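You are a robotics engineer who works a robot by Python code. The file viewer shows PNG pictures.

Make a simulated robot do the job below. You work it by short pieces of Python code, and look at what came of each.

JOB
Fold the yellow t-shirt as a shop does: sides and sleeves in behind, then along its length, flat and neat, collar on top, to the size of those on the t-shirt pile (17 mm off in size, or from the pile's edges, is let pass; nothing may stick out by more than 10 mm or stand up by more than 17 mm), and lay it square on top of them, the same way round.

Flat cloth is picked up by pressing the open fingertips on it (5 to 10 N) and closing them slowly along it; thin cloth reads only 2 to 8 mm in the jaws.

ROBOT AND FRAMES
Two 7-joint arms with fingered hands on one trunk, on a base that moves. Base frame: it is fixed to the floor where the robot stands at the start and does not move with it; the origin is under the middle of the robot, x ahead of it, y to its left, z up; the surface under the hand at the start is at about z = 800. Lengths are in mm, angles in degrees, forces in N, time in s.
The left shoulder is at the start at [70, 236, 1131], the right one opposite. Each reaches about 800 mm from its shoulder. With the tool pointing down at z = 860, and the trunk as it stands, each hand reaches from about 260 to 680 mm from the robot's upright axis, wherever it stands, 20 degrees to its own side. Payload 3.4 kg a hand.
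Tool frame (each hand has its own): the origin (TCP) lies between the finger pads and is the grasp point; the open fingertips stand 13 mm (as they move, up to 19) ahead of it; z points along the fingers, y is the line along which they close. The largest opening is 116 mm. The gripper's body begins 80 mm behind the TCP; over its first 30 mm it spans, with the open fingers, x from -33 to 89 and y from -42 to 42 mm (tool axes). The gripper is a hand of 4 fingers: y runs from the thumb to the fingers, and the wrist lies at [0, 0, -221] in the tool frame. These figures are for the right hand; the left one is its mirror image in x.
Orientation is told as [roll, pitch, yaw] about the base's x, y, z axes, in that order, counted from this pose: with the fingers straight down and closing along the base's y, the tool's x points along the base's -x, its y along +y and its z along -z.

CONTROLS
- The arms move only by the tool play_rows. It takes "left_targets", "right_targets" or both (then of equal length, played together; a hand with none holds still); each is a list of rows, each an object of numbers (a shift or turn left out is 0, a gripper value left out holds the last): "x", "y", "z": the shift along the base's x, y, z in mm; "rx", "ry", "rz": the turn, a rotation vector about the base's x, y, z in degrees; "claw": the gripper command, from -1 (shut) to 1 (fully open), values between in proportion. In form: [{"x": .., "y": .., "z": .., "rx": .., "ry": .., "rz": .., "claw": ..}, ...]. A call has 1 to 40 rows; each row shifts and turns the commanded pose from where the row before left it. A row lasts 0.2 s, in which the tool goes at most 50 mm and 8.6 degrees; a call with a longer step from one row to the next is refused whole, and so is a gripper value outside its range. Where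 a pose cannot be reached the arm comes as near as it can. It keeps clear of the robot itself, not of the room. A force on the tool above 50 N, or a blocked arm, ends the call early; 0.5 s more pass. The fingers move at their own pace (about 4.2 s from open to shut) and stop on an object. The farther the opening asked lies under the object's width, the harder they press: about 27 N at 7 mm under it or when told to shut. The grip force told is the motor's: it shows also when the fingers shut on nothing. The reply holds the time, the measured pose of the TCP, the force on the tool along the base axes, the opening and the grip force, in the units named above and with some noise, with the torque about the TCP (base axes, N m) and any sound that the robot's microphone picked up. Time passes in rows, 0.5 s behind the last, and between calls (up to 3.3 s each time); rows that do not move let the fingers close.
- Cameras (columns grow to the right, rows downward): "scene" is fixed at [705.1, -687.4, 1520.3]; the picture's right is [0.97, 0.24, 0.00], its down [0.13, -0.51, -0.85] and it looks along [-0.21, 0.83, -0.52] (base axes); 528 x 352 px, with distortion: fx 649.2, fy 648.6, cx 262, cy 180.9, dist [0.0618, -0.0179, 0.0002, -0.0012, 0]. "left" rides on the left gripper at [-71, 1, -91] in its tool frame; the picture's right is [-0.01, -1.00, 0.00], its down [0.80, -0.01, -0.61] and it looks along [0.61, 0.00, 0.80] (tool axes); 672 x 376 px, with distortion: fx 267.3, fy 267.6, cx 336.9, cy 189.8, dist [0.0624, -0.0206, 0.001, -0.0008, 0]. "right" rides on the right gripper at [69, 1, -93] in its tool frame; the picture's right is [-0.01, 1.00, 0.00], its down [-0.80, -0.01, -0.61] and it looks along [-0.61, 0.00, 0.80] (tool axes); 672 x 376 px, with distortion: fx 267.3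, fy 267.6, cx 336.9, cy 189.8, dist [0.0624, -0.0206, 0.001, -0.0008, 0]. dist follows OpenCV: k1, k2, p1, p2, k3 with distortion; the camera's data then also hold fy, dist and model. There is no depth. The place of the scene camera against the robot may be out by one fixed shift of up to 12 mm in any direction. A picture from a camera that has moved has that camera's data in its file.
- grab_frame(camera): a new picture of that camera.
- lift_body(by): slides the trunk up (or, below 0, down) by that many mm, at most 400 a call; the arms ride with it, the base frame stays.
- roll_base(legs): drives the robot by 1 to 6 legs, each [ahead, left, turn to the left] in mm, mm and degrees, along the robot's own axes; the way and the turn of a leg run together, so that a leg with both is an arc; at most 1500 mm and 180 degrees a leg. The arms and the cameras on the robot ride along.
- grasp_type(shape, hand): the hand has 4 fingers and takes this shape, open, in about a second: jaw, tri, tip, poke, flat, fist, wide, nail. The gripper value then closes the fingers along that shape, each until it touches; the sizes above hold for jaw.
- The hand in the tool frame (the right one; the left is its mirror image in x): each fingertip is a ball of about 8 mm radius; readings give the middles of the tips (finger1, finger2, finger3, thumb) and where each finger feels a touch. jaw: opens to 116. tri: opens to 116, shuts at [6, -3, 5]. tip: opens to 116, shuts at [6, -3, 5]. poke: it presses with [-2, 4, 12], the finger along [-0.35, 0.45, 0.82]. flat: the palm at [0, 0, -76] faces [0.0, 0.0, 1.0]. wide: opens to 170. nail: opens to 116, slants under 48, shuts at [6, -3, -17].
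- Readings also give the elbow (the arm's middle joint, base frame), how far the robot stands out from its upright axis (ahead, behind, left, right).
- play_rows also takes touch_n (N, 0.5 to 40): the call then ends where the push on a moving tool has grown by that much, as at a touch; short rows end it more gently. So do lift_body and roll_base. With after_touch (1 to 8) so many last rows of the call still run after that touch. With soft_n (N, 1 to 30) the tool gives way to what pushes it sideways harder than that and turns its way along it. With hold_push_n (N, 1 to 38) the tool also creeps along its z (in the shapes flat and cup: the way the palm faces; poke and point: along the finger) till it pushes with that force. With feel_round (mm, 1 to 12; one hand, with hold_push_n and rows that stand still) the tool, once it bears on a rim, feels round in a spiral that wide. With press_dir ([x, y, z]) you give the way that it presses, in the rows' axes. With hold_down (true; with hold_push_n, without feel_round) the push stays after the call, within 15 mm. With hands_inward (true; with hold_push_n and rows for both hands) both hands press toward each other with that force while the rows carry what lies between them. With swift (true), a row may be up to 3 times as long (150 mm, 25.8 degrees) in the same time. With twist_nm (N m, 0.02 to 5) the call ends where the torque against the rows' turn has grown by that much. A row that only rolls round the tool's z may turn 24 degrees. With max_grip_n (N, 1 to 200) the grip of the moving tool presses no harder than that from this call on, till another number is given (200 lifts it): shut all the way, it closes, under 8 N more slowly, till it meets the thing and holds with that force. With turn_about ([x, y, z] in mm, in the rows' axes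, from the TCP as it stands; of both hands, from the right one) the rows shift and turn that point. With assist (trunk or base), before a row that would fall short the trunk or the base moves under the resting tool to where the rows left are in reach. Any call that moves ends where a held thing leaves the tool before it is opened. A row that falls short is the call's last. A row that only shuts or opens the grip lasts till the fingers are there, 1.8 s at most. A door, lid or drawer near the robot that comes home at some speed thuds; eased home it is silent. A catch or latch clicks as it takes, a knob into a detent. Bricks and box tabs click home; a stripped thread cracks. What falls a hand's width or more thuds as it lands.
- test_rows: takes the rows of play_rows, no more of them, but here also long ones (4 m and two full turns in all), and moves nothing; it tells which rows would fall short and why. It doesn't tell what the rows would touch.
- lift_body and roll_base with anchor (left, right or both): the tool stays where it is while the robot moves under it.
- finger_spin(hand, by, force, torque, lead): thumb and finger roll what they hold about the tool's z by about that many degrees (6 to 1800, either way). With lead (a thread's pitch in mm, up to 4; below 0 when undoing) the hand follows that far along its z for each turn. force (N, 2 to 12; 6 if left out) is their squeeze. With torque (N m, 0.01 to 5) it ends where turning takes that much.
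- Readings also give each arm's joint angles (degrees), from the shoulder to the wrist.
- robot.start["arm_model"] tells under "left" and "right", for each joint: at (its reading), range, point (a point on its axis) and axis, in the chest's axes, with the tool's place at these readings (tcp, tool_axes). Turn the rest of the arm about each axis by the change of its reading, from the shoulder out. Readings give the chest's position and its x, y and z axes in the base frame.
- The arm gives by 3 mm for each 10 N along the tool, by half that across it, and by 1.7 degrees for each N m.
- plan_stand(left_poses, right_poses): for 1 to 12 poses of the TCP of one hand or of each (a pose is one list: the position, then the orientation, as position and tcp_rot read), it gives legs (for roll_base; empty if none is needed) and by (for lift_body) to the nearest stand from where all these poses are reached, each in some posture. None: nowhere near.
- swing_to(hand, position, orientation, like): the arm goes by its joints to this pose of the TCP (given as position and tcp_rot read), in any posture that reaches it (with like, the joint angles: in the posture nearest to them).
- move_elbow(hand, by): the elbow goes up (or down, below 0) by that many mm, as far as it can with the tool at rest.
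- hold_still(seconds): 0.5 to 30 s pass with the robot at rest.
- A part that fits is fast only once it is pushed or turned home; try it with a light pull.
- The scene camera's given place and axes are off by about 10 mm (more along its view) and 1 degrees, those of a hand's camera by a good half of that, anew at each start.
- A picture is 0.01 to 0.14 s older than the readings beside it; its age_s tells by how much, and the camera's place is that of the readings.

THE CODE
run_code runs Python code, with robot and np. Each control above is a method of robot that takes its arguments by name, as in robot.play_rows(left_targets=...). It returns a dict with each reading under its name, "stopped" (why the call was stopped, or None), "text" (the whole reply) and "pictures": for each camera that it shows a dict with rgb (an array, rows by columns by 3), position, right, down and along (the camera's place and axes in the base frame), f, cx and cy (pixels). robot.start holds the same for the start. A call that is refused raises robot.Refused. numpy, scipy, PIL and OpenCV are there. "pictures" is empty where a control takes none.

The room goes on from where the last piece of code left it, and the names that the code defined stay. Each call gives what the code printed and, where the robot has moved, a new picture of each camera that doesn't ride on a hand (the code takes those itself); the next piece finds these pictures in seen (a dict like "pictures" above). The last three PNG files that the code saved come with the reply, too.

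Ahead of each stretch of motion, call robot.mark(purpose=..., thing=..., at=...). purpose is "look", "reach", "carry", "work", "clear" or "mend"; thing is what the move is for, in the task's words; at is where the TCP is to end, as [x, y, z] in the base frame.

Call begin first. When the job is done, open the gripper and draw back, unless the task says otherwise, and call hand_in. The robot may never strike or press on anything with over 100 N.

Request:
begin()

```text
The code runs in /workdir/runs/start0.
time_s: 0.0
left_position: [372.4, 261.6, 1116.6]
left_tcp_rot: [-0.1, 0.1, 0.1]
left_contact_force: [0.0, 0.0, 0.0]
left_moment: [0.0, 0.0, 0.0]
left_gripper_width: 115.9
left_finger_force: 0.1
left_shape: jaw
left_fingertips: [[-19.3, 66.7, 4.9], [19.0, 66.3, 5.4], [19.1, -66.4, 5.8], [-19.1, -66.3, 5.6]]
left_joint angles: [153.9, 60.3, -123.9, 113.4, 125.4, -101.0, 137.5]
left_elbow: [153.0, 462.0, 1265.0]
right_position: [411.3, -17.0, 1124.7]
right_tcp_rot: [-0.1, 0.0, 0.0]
right_contact_force: [0.0, 0.0, 0.0]
right_moment: [0.0, 0.0, 0.0]
right_gripper_width: 115.9
right_finger_force: 0.1
right_shape: jaw
right_fingertips: [[19.2, 65.9, 5.1], [-18.7, 66.0, 5.2], [-18.6, -66.2, 5.2], [19.4, -65.3, 5.1]]
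right_joint angles: [127.8, 17.6, -96.4, 87.6, 125.6, -96.9, -19.9]
right_elbow: [285.0, -292.0, 1294.0]
trunk travel left (down, up): [-638.0, 302.0]
robot x, y, heading: [-1.9, 4.7, -0.0]
stands out: [470.0, 260.0, 540.0, 350.0]
chest position: [2.7, 1.1, 1131.2]
chest axes: [[1.0, 0.0, -0.0024], [0.0, 1.0, -0.001], [0.0024, 0.001, 1.0]]
at 0 s; pictures: scene
```

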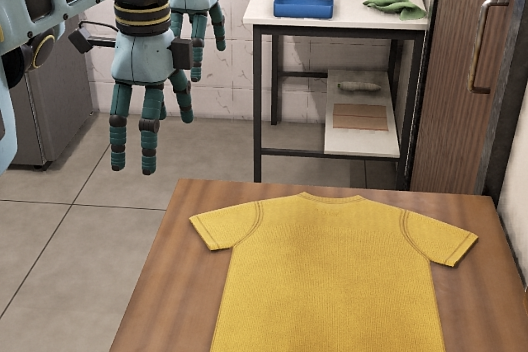

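```python
import numpy as np, cv2
from PIL import Image
print(robot.start.keys())
P={}
for c in ['scene','left','right']:
    r=robot.grab_frame(camera=c)
    p=r['pictures'][c]; P[c]=p
    print(c,{k:v for k,v in p.items() if k!='rgb'})
    Image.fromarray(p['rgb']).resize((p['rgb'].shape[1]*2,p['rgb'].shape[0]*2),Image.LANCZOS).save(c+'.png')
print(robot.start['arm_model'])
```

```text
dict_keys(['stopped', 'text', 'time_s', 'left_position', 'left_tcp_rot', 'left_contact_force', 'left_moment', 'left_gripper_width', 'left_finger_force', 'left_shape', 'left_fingertips', 'left_joint angles', 'left_elbow', 'right_position', 'right_tcp_rot', 'right_contact_force', 'right_moment', 'right_gripper_width', 'right_finger_force', 'right_shape', 'right_fingertips', 'right_joint angles', 'right_elbow', 'trunk travel left (down, up)', 'robot x, y, heading', 'stands out', 'chest position', 'chest axes', 'pictures', 'arm_model'])
scene {'position': array([ 705.1, -687.4, 1520.3]), 'right': array([0.9701, 0.2428, 0.    ]), 'down': array([ 0.1271, -0.5077, -0.8521]), 'along': array([-0.2069,  0.8266, -0.5234]), 'f': 649.2, 'cx': 262.0, 'cy': 180.9, 'fy': 648.6, 'dist': array([ 0.0618, -0.0179,  0.0002, -0.0012,  0.    ]), 'model': 'radial', 'age_s': 0.027}
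left {'position': array([ 443.1,  262.2, 1208. ]), 'right': array([ 9.200e-03, -9.999e-01, -9.000e-04]), 'down': array([-0.7943, -0.0078,  0.6075]), 'along': array([-0.6075, -0.0049, -0.7943]), 'f': 267.3, 'cx': 336.9, 'cy': 189.8, 'fy': 267.6, 'dist': array([ 0.0624, -0.0206,  0.001 , -0.0008,  0.    ]), 'model': 'radial', 'age_s': 0.057}
right {'position': array([ 342.4,  -16.8, 1218.5]), 'right': array([0.0095, 1.    , 0.0014]), 'down': array([ 0.7951, -0.0084,  0.6065]), 'along': array([ 0.6064, -0.0046, -0.7951]), 'f': 267.3, 'cx': 336.9, 'cy': 189.8, 'fy': 267.6, 'dist': array([ 0.0624, -0.0206,  0.001 , -0.0008,  0.    ]), 'model': 'radial', 'age_s': 0.024}
{'left': {'at': [153.9, 60.3, -123.86, 113.43, 125.35, -101.03, 137.5], 'range': [[-66.0, 170.0], [-23.0, 147.0], [-147.0, 147.0], [2.0, 144.0], [-164.0, 164.0], [-115.0, 115.0], [-172.0, 172.0]], 'point': [[67.3, 168.1, 0.4], [67.3, 235.0, 0.5], [85.1, 306.2, 37.1], [150.1, 460.6, 134.1], [229.5, 408.6, 169.3], [366.4, 259.3, 209.2], [366.6, 259.4, 154.2]], 'axis': [[0.0, -1.0, -0.001], [-0.8991, -0.0004, 0.4377], [-0.2169, -0.8682, -0.4463], [0.5347, 0.2769, -0.7984], [-0.6632, 0.7231, -0.1934], [-0.7366, -0.6764, -0.0031], [-0.0037, -0.0006, 1.0]], 'slides': [False, False, False, False, False, False, False], 'tcp': [367.2, 259.5, -12.2], 'tool_axes': [[-1.0, -0.001, -0.0037], [-0.001, 1.0, 0.0006], [0.0037, 0.0006, -1.0]]}, 'right': {'at': [127.8, 17.6, -96.38, 87.58, 125.62, -96.91, -19.87], 'range': [[-66.0, 170.0], [-23.0, 147.0], [-147.0, 147.0], [2.0, 144.0], [-164.0, 164.0], [-115.0, 115.0], [-172.0, 172.0]], 'point': [[67.3, -170.3, 0.1], [67.3, -237.2, 0.0], [129.0, -262.0, 48.1], [281.7, -292.9, 163.0], [335.6, -212.1, 191.6], [405.1, -19.4, 216.9], [405.4, -19.4, 161.9]], 'axis': [[0.0, -1.0, -0.001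], [0.6147, 0.0008, -0.7887], [0.7518, -0.303, 0.5857], [-0.5844, 0.1052, 0.8046], [0.3369, 0.9335, 0.1227], [0.9405, -0.3399, 0.0037], [0.0042, 0.0009, -1.0]], 'slides': [False, False, False, False, False, False, False], 'tcp': [406.1, -19.2, -4.5], 'tool_axes': [[-1.0, -0.0001, -0.0042], [-0.0001, 1.0, 0.0009], [0.0042, 0.0009, -1.0]]}}
at 0 s; pictures: scene.png, left.png, right.png
```

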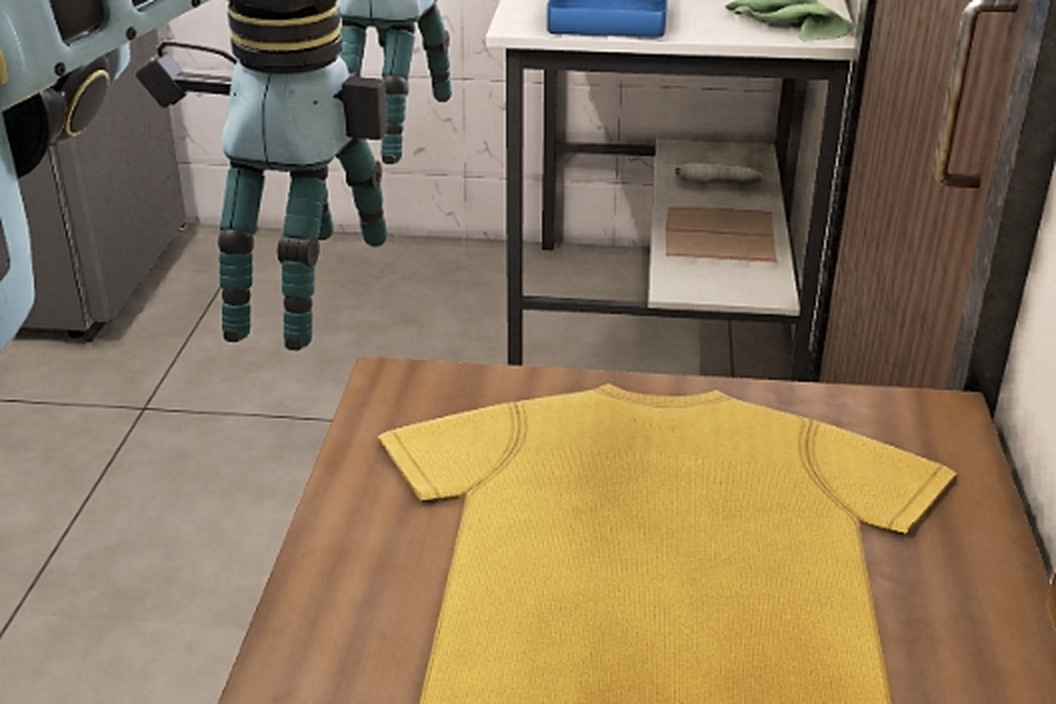

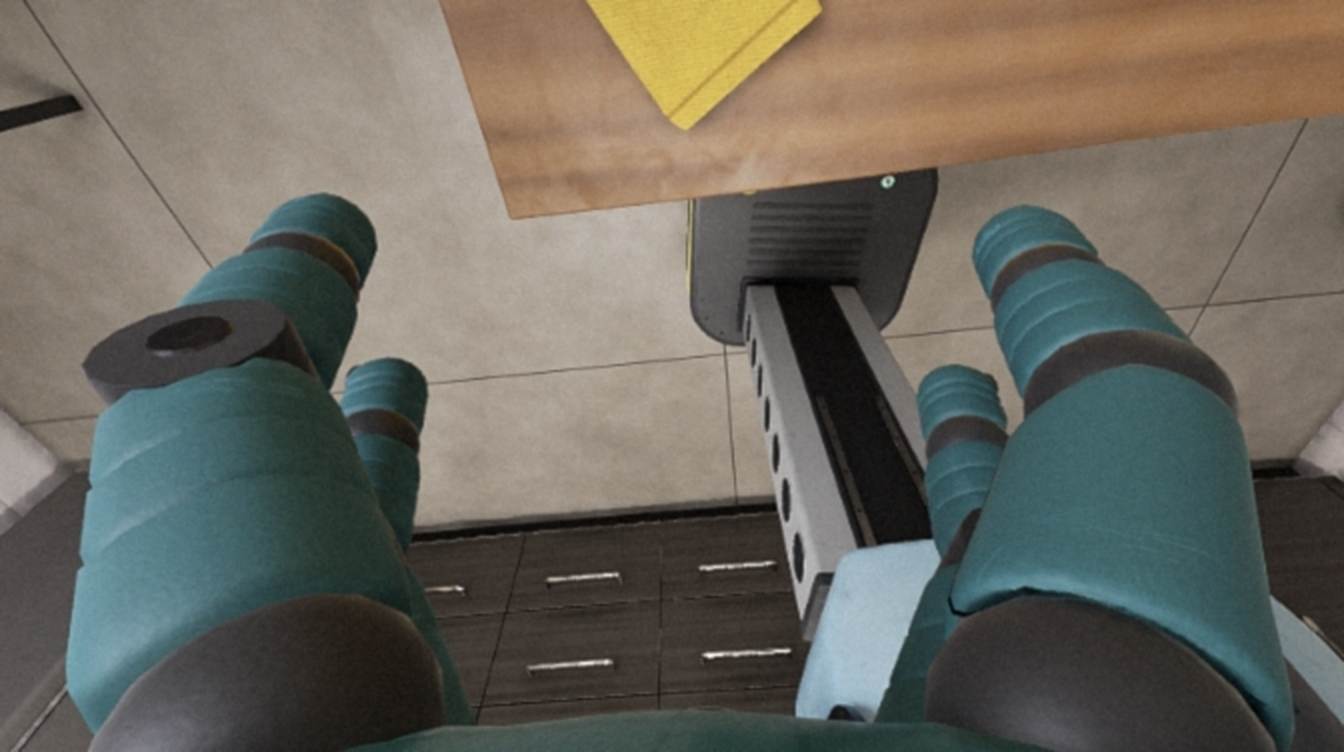

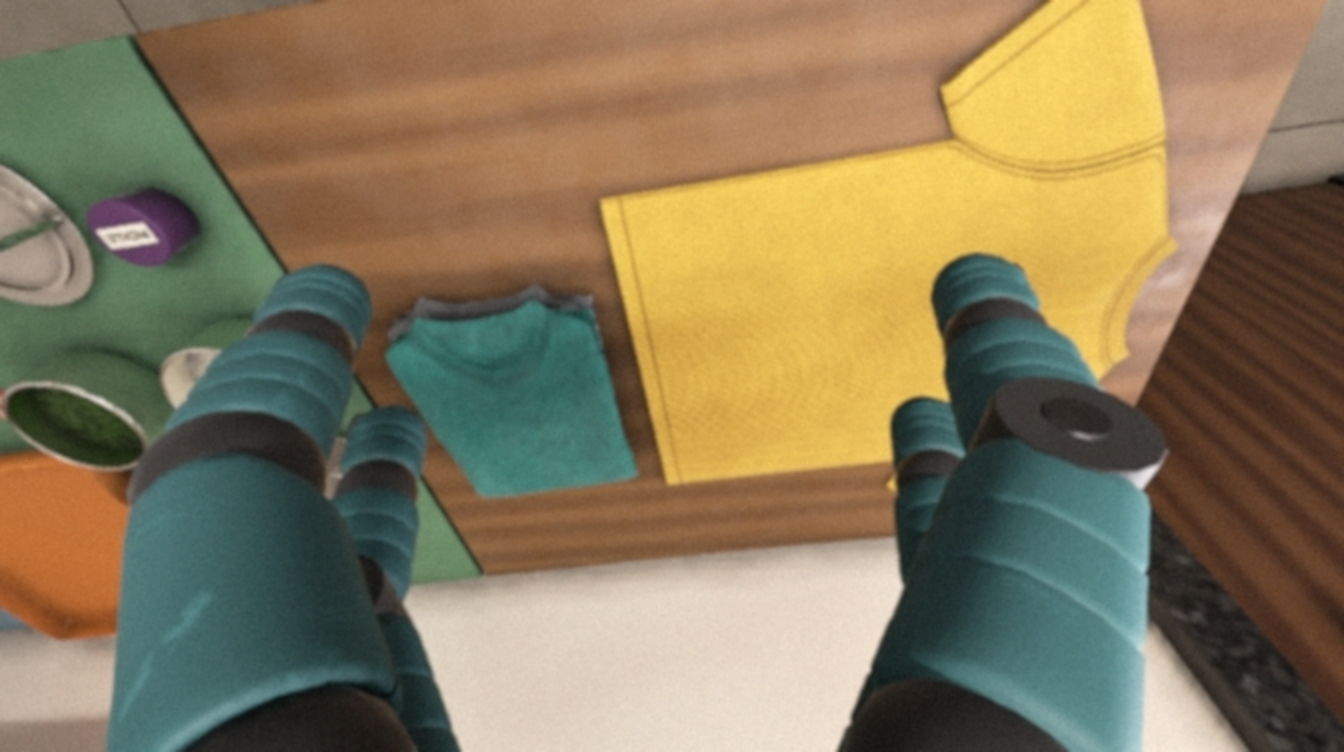

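```python
def K(p): return np.array([[p['f'],0,p['cx']],[0,p.get('fy',p['f']),p['cy']],[0,0,1.]])
def Rm(p): return np.array([p['right'],p['down'],p['along']],float)
def proj(p,X):
    X=np.asarray(X,float).reshape(-1,3)
    c=(X-p['position'])@Rm(p).T
    x=c[:,0]/c[:,2]; y=c[:,1]/c[:,2]
    k1,k2,p1,p2,k3=p['dist']
    r2=x*x+y*y
    rad=1+k1*r2+k2*r2*r2+k3*r2**3
    xd=x*rad+2*p1*x*y+p2*(r2+2*x*x); yd=y*rad+p1*(r2+2*y*y)+2*p2*x*y
    uv=np.stack([xd*p['f']+p['cx'],yd*p['fy']+p['cy']],1)
    uv[(c[:,2]<=1)|(r2>3.3)]=-1000
    return uv
def ray(p,uv):
    uv=np.asarray(uv,float).reshape(-1,1,2)
    n=cv2.undistortPointsIter(uv,K(p),np.array(p['dist']),None,None,(3,100,1e-9)).reshape(-1,2)
    d=np.c_[n,np.ones(len(n))]@Rm(p)
    return d/np.linalg.norm(d,axis=1)[:,None]
def bp(p,uv,z=800):
    d=ray(p,uv); t=(z-p['position'][2])/d[:,2]
    return p['position']+d*t[:,None]
def ortho(p,z=800,xr=(200,1200),yr=(-800,500),s=1.0,grid=100):
    # picture: up = +x, left = +y
    xs=np.arange(xr[1],xr[0],-1/s); ys=np.arange(yr[1],yr[0],-1/s)
    X,Y=np.meshgrid(xs,ys,indexing='ij')
    uv=proj(p,np.stack([X.ravel(),Y.ravel(),np.full(X.size,z)],1)).reshape(X.shape+(2,)).astype(np.float32)
    im=cv2.remap(p['rgb'],uv[...,0],uv[...,1],cv2.INTER_CUBIC)
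    im=np.ascontiguousarray(im)
    if grid:
        ov=im.copy()
        for x in range(int(np.ceil(xr[0]/grid)*grid),int(xr[1])+1,grid):
            r=int(round((xr[1]-x)*s)); cv2.line(ov,(0,r),(im.shape[1],r),(255,255,255),1); cv2.putText(im,str(x),(2,r-2),0,0.45,(255,0,0),1);cv2.putText(ov,str(x),(2,r-2),0,0.45,(255,0,0),1)
        for y in range(int(np.ceil(yr[0]/grid)*grid),int(yr[1])+1,grid):
            c=int(round((yr[1]-y)*s)); cv2.line(ov,(c,0),(c,im.shape[0]),(255,255,255),1); cv2.putText(im,str(y),(c+2,12),0,0.45,(255,0,0),1);cv2.putText(ov,str(y),(c+2,12),0,0.45,(255,0,0),1)
        im=cv2.addWeighted(im,0.7,ov,0.3,0)
    return im
def save(im,n): Image.fromarray(im).save(n)
for c in P: save(ortho(P[c]),'o_'+c+'.png')
P0=dict(P)
```

```text
at 0 s; pictures: o_scene.png, o_left.png, o_right.png
```

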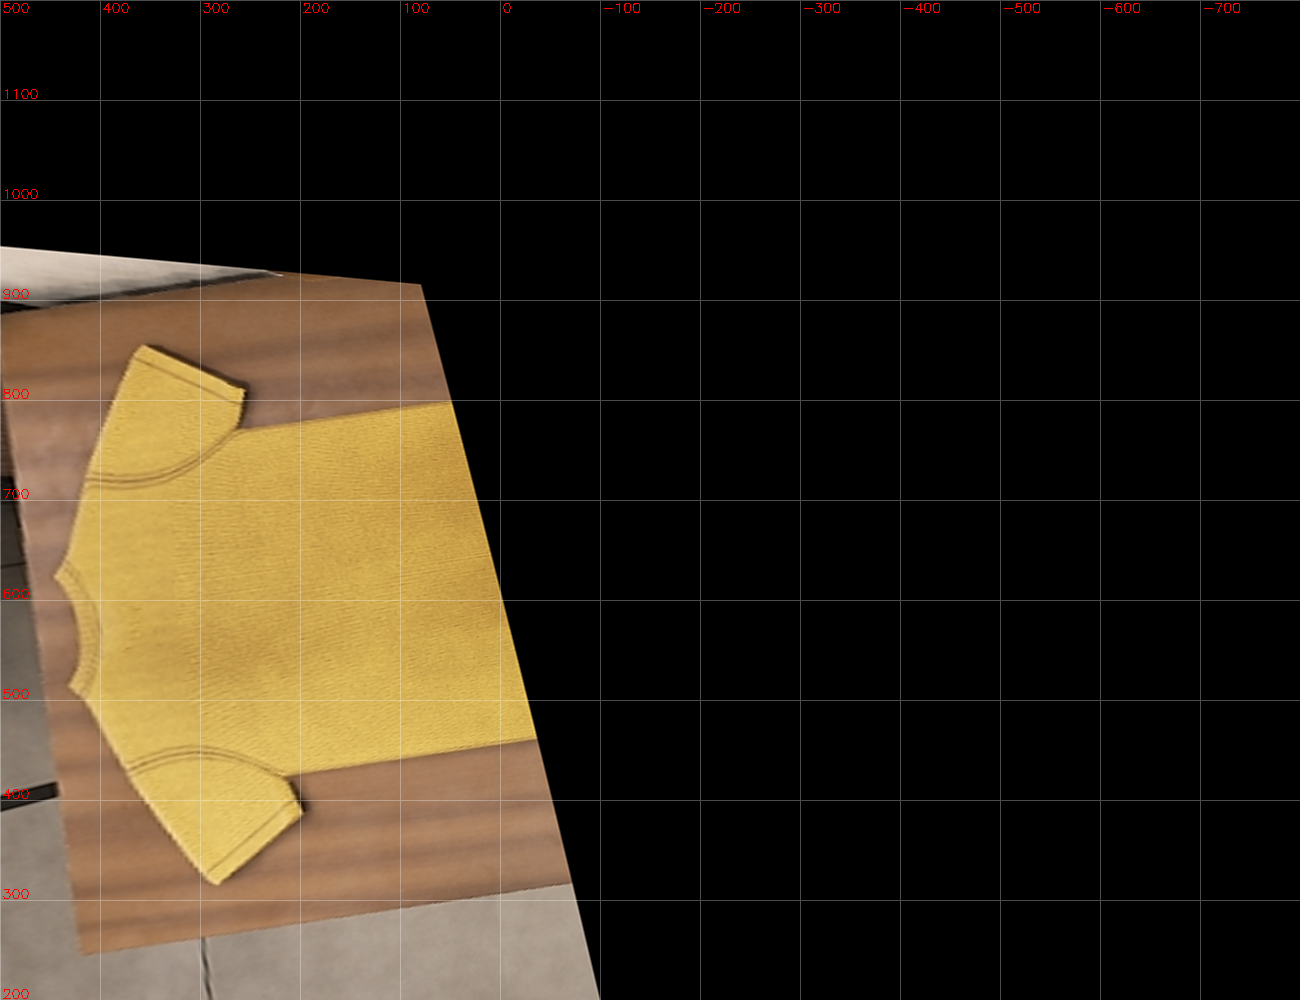

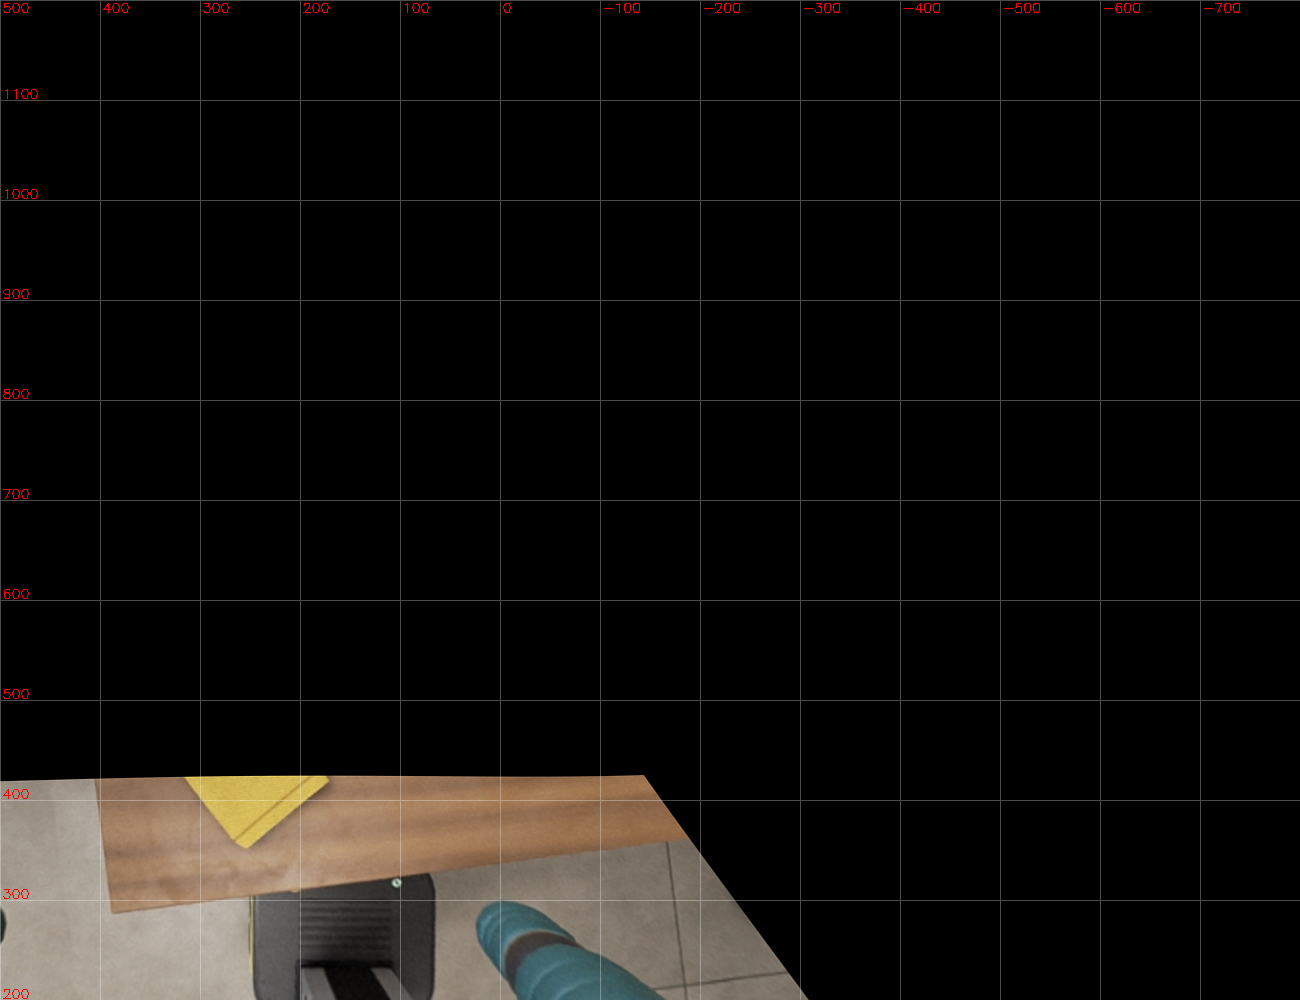

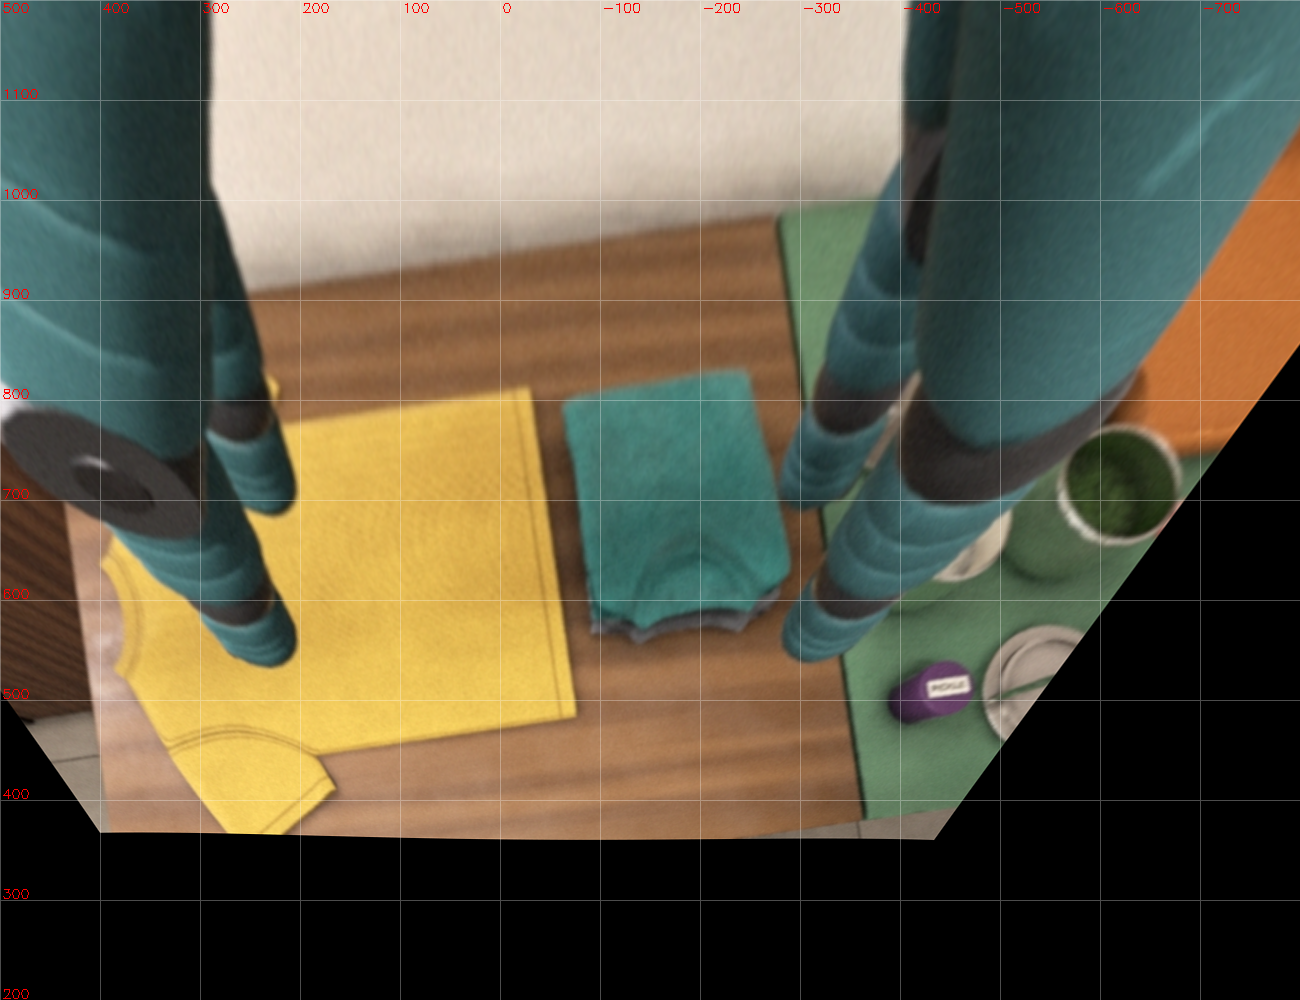

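```python
def avg(cam,n=4):
    ps=[robot.grab_frame(camera=cam)['pictures'][cam] for i in range(n)]
    p=dict(ps[0]); p['rgb']=np.mean([q['rgb'].astype(float) for q in ps],0).round().astype(np.uint8)
    for k in ['position','right','down','along']: p[k]=np.mean([q[k] for q in ps],0)
    return p
def crop(p,x0,y0,x1,y1,s=4,step=20):
    im=cv2.resize(p['rgb'][y0:y1,x0:x1],None,fx=s,fy=s,interpolation=cv2.INTER_CUBIC)
    for x in range((x0//step+1)*step,x1,step):
        c=int((x-x0+0.5)*s); cv2.line(im,(c,0),(c,8),(255,0,0),1); cv2.putText(im,str(x),(c+2,18),0,0.4,(255,0,0),1)
    for y in range((y0//step+1)*step,y1,step):
        r=int((y-y0+0.5)*s); cv2.line(im,(0,r),(8,r),(255,0,0),1); cv2.putText(im,str(y),(10,r+4),0,0.4,(255,0,0),1)
    return im
P0={c:avg(c) for c in ['scene','left','right']}
save(crop(P0['right'],170,120,350,270,7),'a.png')
save(crop(P0['scene'],160,160,510,352,4),'b.png')
for lp,rp in [([[840,310,815,0,0,187]],[[795,-15,815,0,0,7]]),([[840,310,815,0,0,97]],[[795,-15,815,0,0,97]]),([[700,310,815,0,0,187]],[[700,-15,815,0,0,7]])]:
    try:
        r=robot.plan_stand(left_poses=lp,right_poses=rp); print(r)
    except Exception as e: print(e)
```

```text
{'stopped': None, 'text': 'legs: [[300.0, 0.0, 0.0]]\nby: -100.0', 'legs': [[300.0, 0.0, 0.0]], 'by': -100.0, 'pictures': {}}
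{'stopped': None, 'text': 'legs: [[300.0, 0.0, 0.0]]\nby: -100.0', 'legs': [[300.0, 0.0, 0.0]], 'by': -100.0, 'pictures': {}}
{'stopped': None, 'text': 'legs: [[225.0, 75.0, 0.0]]\nby: 0.0', 'legs': [[225.0, 75.0, 0.0]], 'by': 0.0, 'pictures': {}}
at 0 s; pictures: scene, a.png, b.png
```

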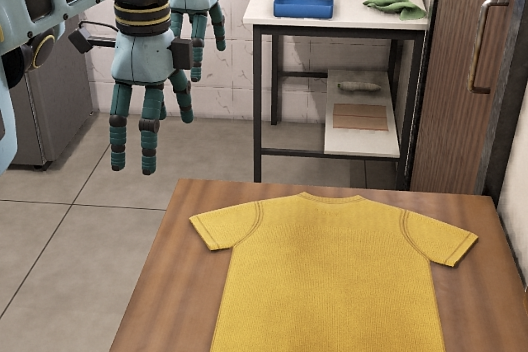

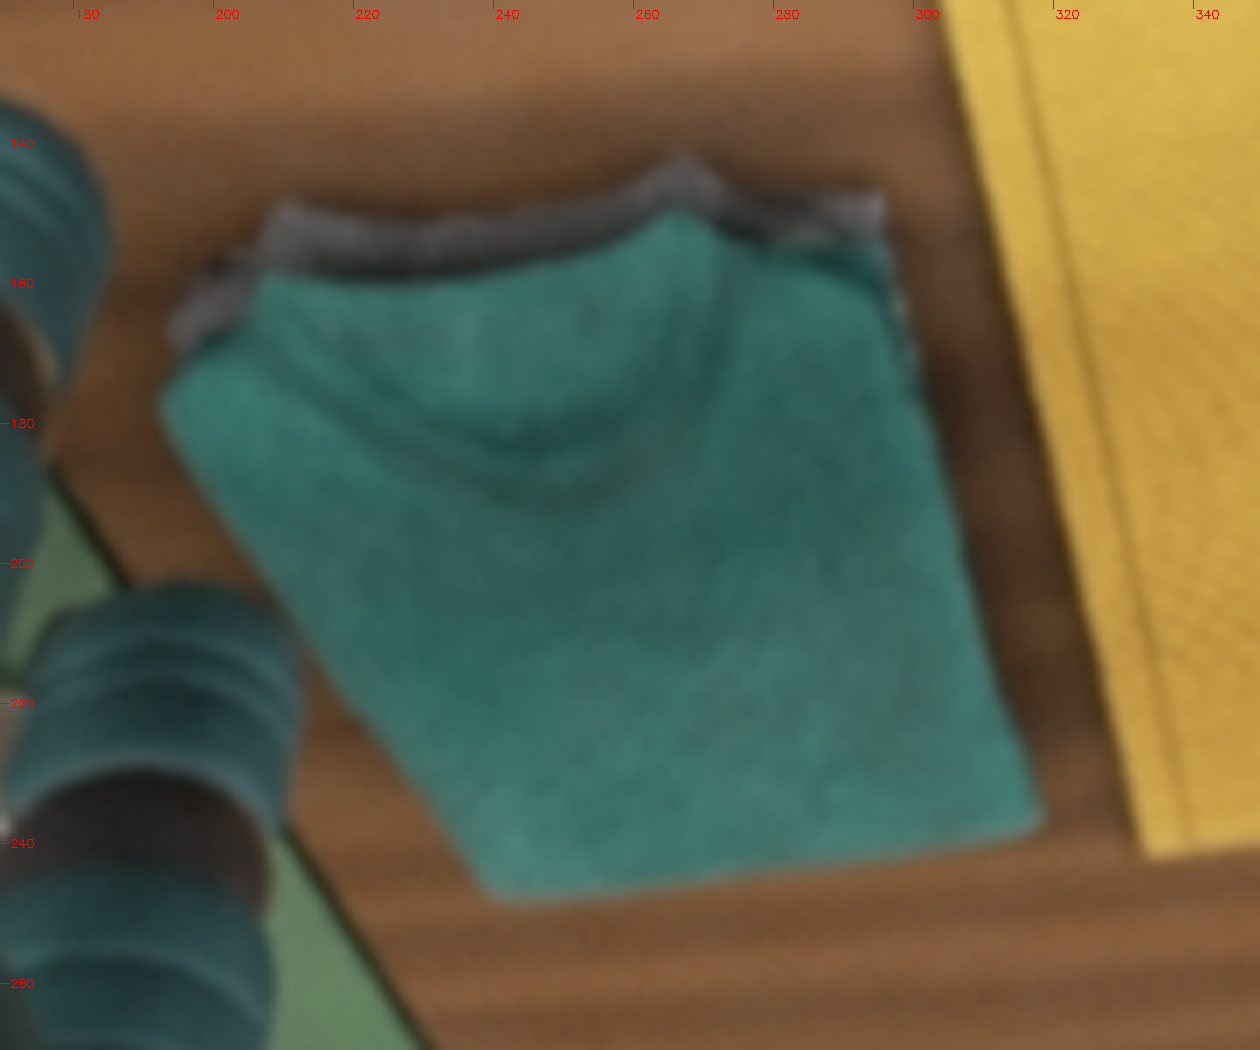

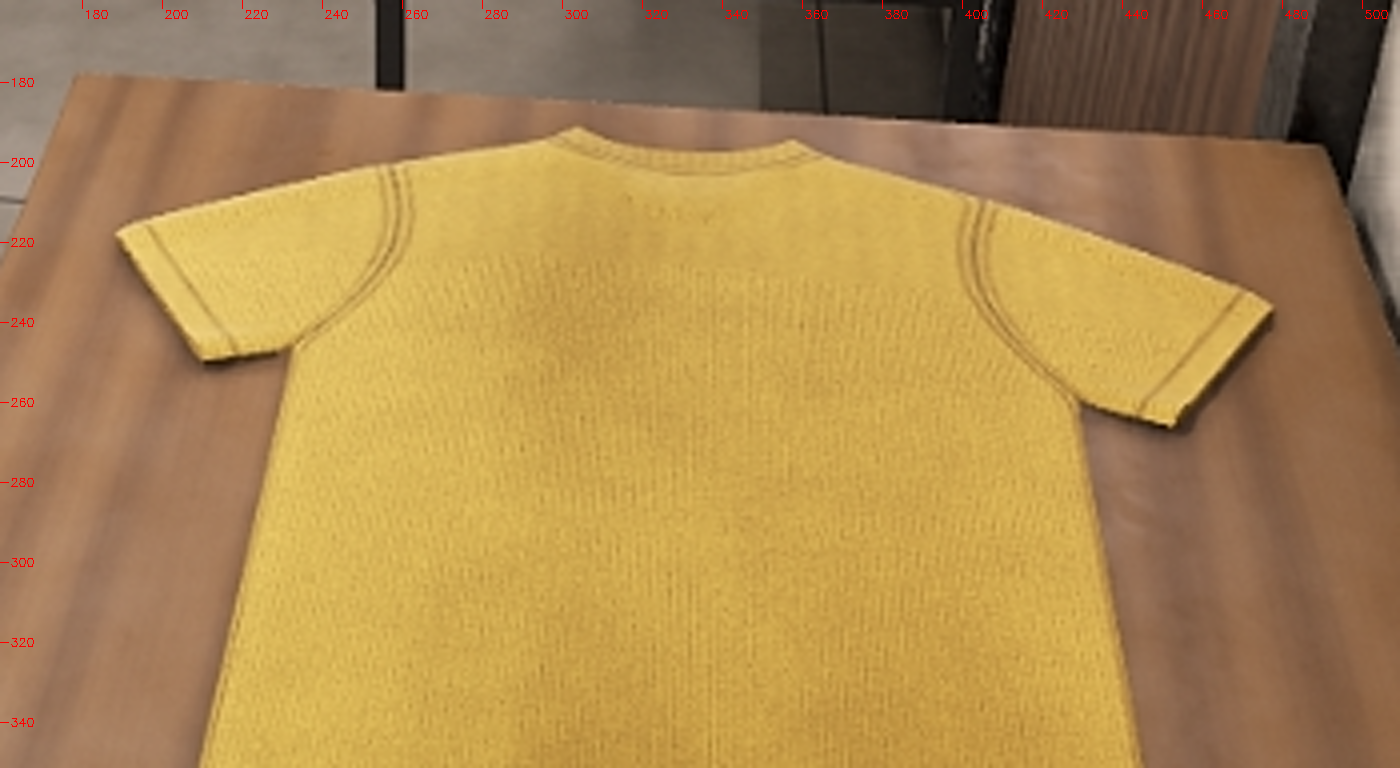

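```python
save(crop(P0['left'],230,0,500,190,5),'a.png')
save(crop(P0['right'],440,0,640,260,4),'b.png')
pl=P0['left']
for z in [0,100,200,300,400]:
    print(z,bp(pl,np.array([[690,310],[740,345],[900,310],[938,170],[693,200],[748,285],[857,287]])/2,z).round()[:,:2].tolist())
for z in [800,900,1000]:
    print(z,bp(pl,np.array([[808,640],[830,580],[850,550],[930,540]])/2,z).round()[:,:2].tolist())
```

```text
0 [[-254.0, 215.0], [-361.0, 77.0], [-251.0, -323.0], [94.0, -310.0], [29.0, 216.0], [-181.0, 72.0], [-186.0, -200.0]]
100 [[-196.0, 219.0], [-295.0, 92.0], [-193.0, -274.0], [122.0, -262.0], [63.0, 220.0], [-130.0, 88.0], [-134.0, -161.0]]
200 [[-139.0, 223.0], [-228.0, 107.0], [-136.0, -226.0], [151.0, -215.0], [97.0, 224.0], [-78.0, 103.0], [-82.0, -123.0]]
300 [[-81.0, 227.0], [-161.0, 123.0], [-78.0, -178.0], [180.0, -168.0], [132.0, 228.0], [-26.0, 119.0], [-29.0, -85.0]]
400 [[-23.0, 231.0], [-95.0, 138.0], [-21.0, -129.0], [209.0, -120.0], [166.0, 231.0], [25.0, 135.0], [23.0, -47.0]]
800 [[-354.0, 55.0], [-200.0, 50.0], [-134.0, 37.0], [-111.0, -55.0]]
900 [[-159.0, 106.0], [-42.0, 102.0], [7.0, 92.0], [25.0, 23.0]]
1000 [[37.0, 157.0], [115.0, 154.0], [149.0, 147.0], [160.0, 101.0]]
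at 0 s; pictures: a.png, b.png
```

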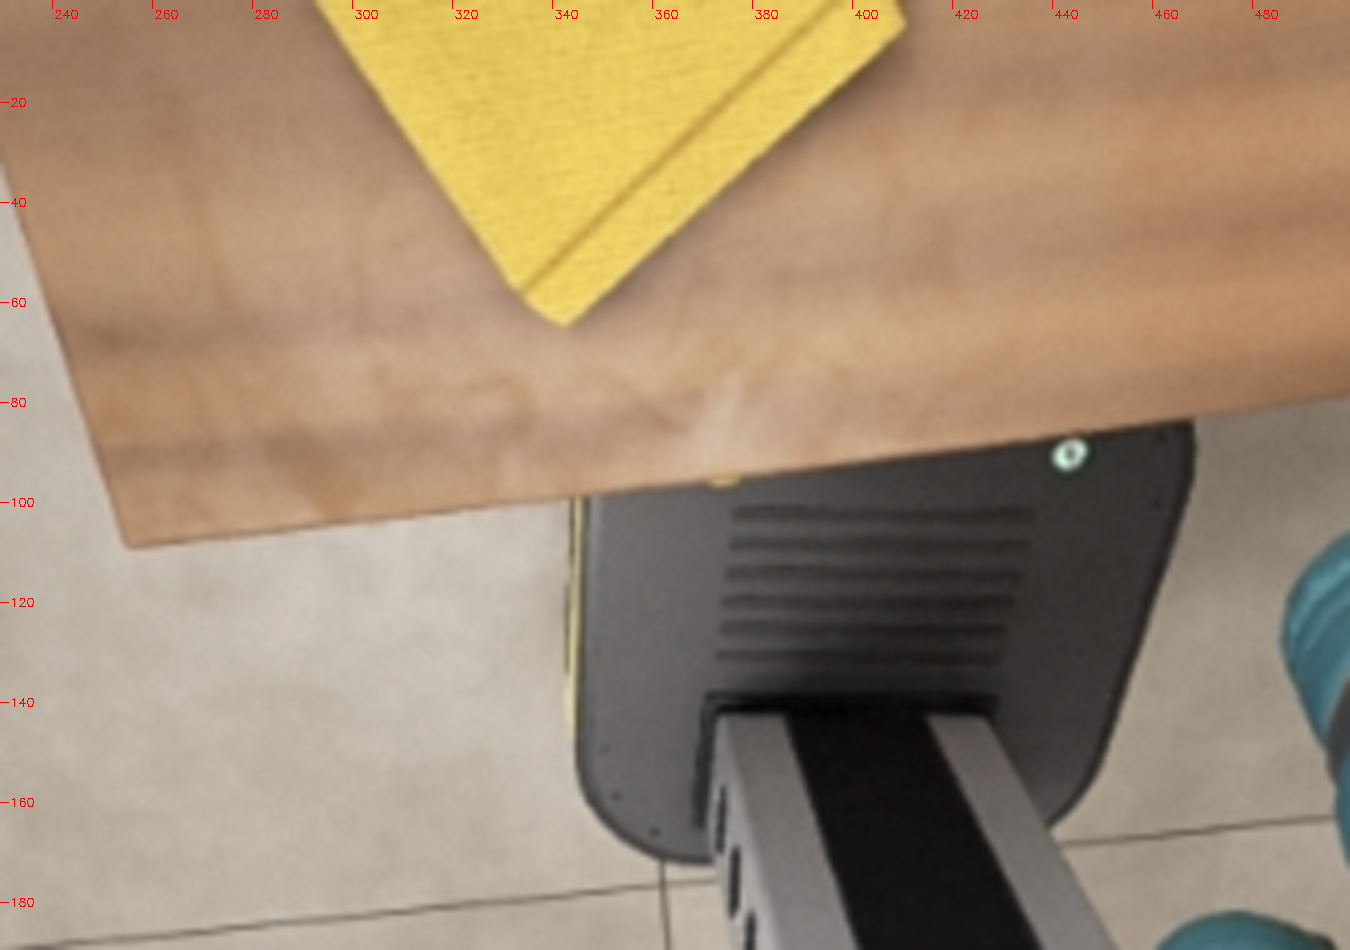

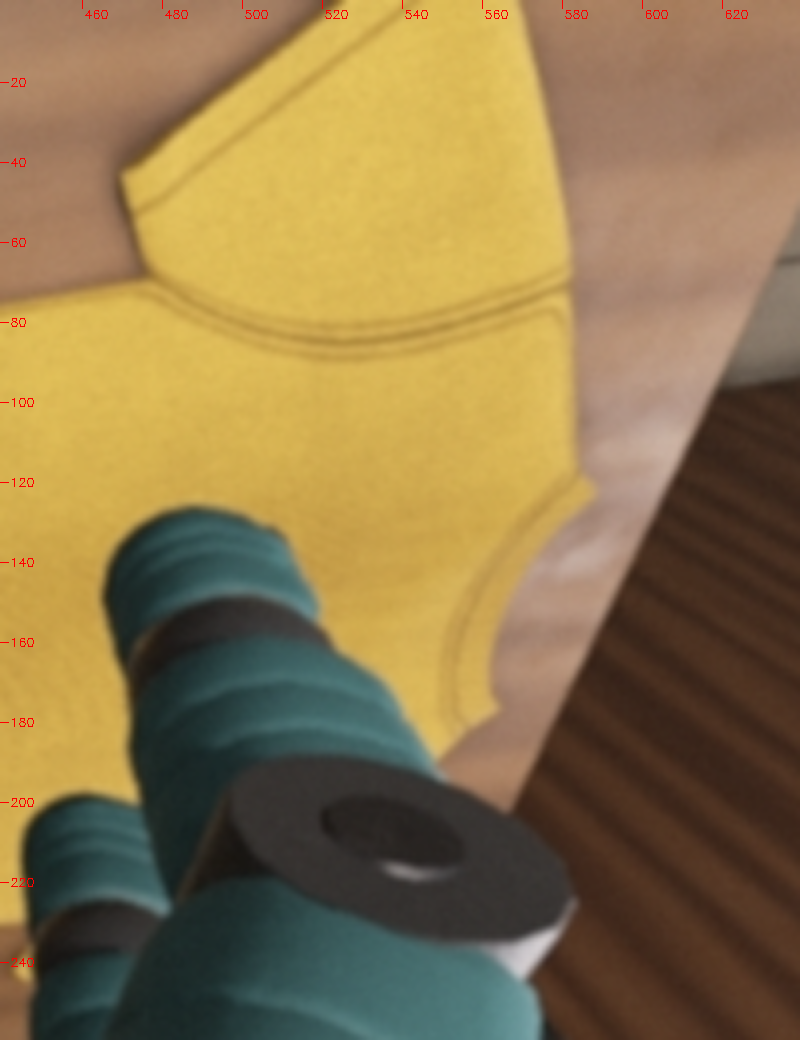

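```python
from scipy.spatial.transform import Rotation as Rot
R0=np.diag([-1.,1,-1])
def Rtool(rpy): return Rot.from_euler('xyz',rpy,degrees=True).as_matrix()@R0
def rpy_of(R): return Rot.from_matrix(R@R0.T).as_euler('xyz',degrees=True)
LOG=[]
ST={'r':robot.start}
def upd(r):
    ST['r']=r; return r
def show(r=None,extra=()):
    r=r or ST['r']
    print('t',r['time_s'],'stopped',r['stopped'],'base',r.get('robot x, y, heading'),'chest',r.get('chest position'))
    for h in ['left','right']:
        print(' ',h,r[h+'_position'],r[h+'_tcp_rot'],'F',r[h+'_contact_force'],'w',r[h+'_gripper_width'],'g',r[h+'_finger_force'],'q',r[h+'_joint angles'])
def rows_from(poses,start,claws=None):
    rows=[];p0,Ra=start
    for i,(p,R) in enumerate(poses):
        d=np.asarray(p,float)-p0; rv=Rot.from_matrix(R@Ra.T).as_rotvec(degrees=True)
        row=dict(x=float(d[0]),y=float(d[1]),z=float(d[2]),rx=float(rv[0]),ry=float(rv[1]),rz=float(rv[2]))
        if claws is not None and claws[i] is not None: row['claw']=float(claws[i])
        rows.append(row);p0=np.asarray(p,float);Ra=R
    return rows
def cur(h):
    r=ST['r']; return np.array(r[h+'_position'],float),Rtool(r[h+'_tcp_rot'])
def ease(n):
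    t=np.arange(1,n+1)/n; return 0.5*t+0.5*(0.5-0.5*np.cos(np.pi*t))
def line(a,b,n,e=True):
    ts=ease(n) if e else np.arange(1,n+1)/n
    rv=Rot.from_matrix(b[1]@a[1].T).as_rotvec()
    return [(np.asarray(a[0])+(np.asarray(b[0],float)-a[0])*t,Rot.from_rotvec(rv*t).as_matrix()@a[1]) for t in ts]
a=cur('right'); b=(np.array([310,-100,1030.]),Rtool([0,0,0]))
rows=rows_from(line(a,b,6),a)
print(robot.test_rows(right_targets=rows)['text'])
robot.mark(purpose='look',thing='room under the table, and the t-shirt pile',at=[310,-100,1030])
r=upd(robot.play_rows(right_targets=rows)); print(r['text'])
P1={'right':avg('right')}
save(cv2.resize(P1['right']['rgb'],None,fx=2,fy=2,interpolation=cv2.INTER_CUBIC),'a.png')
save(ortho(P1['right']),'b.png')
```

```text
every row is in reach
right fingertips at the last pose, as now bent (base frame): [[290.0, -35.0, 1025.0], [328.0, -35.0, 1026.0], [328.0, -167.0, 1025.0], [290.0, -167.0, 1025.0]]
time_s: 2.5
left_position: [372.1, 260.9, 1116.6]
left_tcp_rot: [-0.1, 0.1, 0.1]
left_contact_force: [-0.1, 0.6, -0.5]
left_moment: [-0.1, -0.01, 0.01]
left_gripper_width: 115.9
left_finger_force: 0.1
left_shape: jaw
left_fingertips: [[-19.3, 66.7, 4.9], [19.0, 66.3, 5.4], [19.1, -66.4, 5.8], [-19.1, -66.3, 5.6]]
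left_joint angles: [153.8, 60.3, -123.8, 113.3, 125.4, -101.1, 137.5]
left_elbow: [153.0, 462.0, 1264.0]
right_position: [308.7, -101.4, 1030.6]
right_tcp_rot: [-0.1, 0.1, 0.0]
right_contact_force: [-0.2, 0.5, 0.3]
right_moment: [-0.1, -0.03, -0.02]
right_gripper_width: 115.9
right_finger_force: 0.1
right_shape: jaw
right_fingertips: [[19.2, 65.9, 5.1], [-18.7, 66.0, 5.2], [-18.6, -66.2, 5.2], [19.4, -65.3, 5.1]]
right_joint angles: [127.0, 42.8, -99.3, 129.8, 121.1, -85.9, -6.4]
right_elbow: [248.0, -401.0, 1260.0]
right joints allow a turn about the tool's z of: [200.0, -170.0]
trunk travel left (down, up): [-638.0, 302.0]
robot x, y, heading: [-1.9, 4.7, -0.0]
stands out: [470.0, 260.0, 540.0, 460.0]
chest position: [2.3, 0.6, 1130.8]
chest axes: [[1.0, 0.0, -0.002], [0.0, 1.0, -0.0005], [0.002, 0.0005, 1.0]]
at 2 s; pictures: scene, a.png, b.png
```

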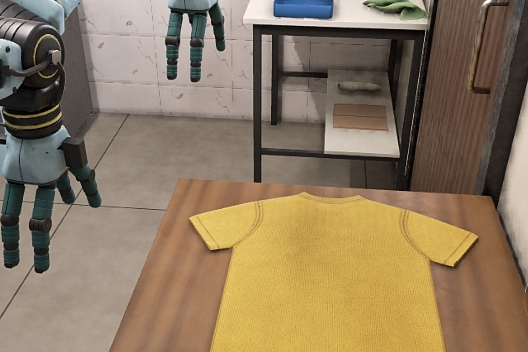

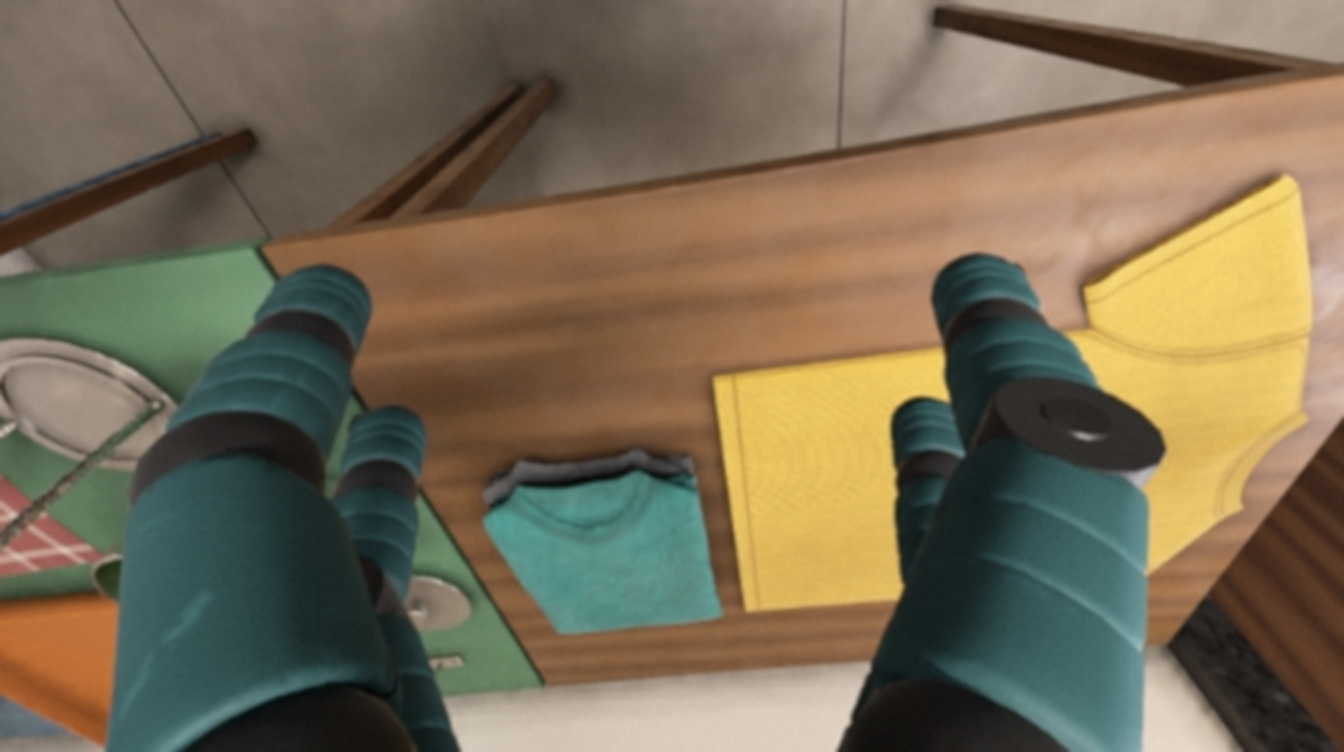

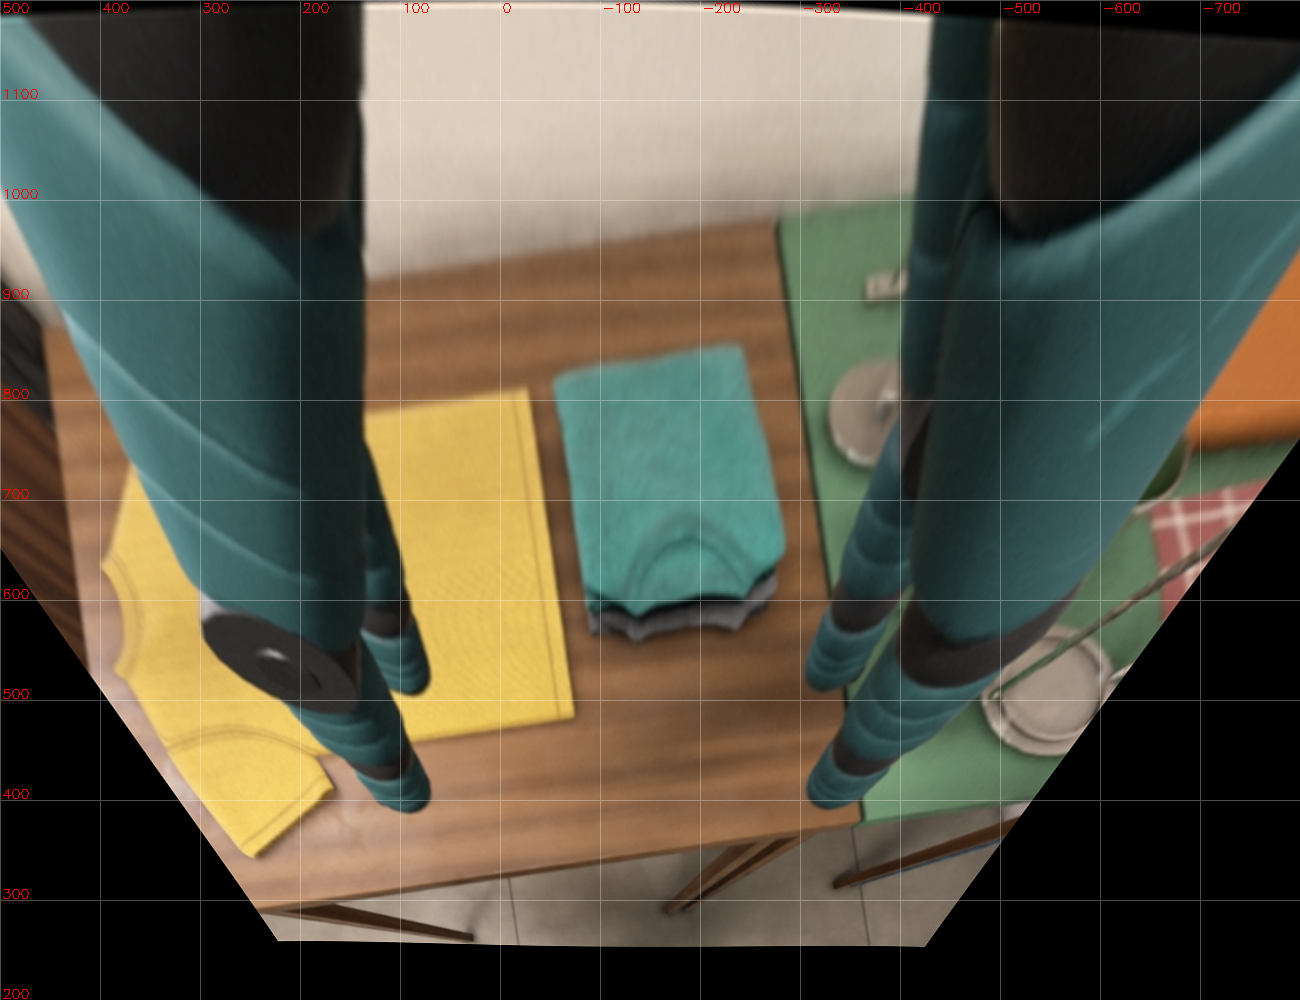

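```python
pr=P1['right']
print(bp(pr,np.array([[935,8],[935,27],[555,85],[540,78],[520,85]])/2,0).round())
save(crop(pr,230,170,390,330,7,10),'a.png')
save(crop(pr,520,60,672,340,4,10),'b.png')
save(crop(P0['right'],280,80,360,260,6,10),'c.png')
```

```text
[[ 309.  343.    0.]
 [ 335.  351.    0.]
 [ 413. -319.    0.]
 [ 402. -345.    0.]
 [ 413. -383.    0.]]
at 2 s; pictures: a.png, b.png, c.png
```

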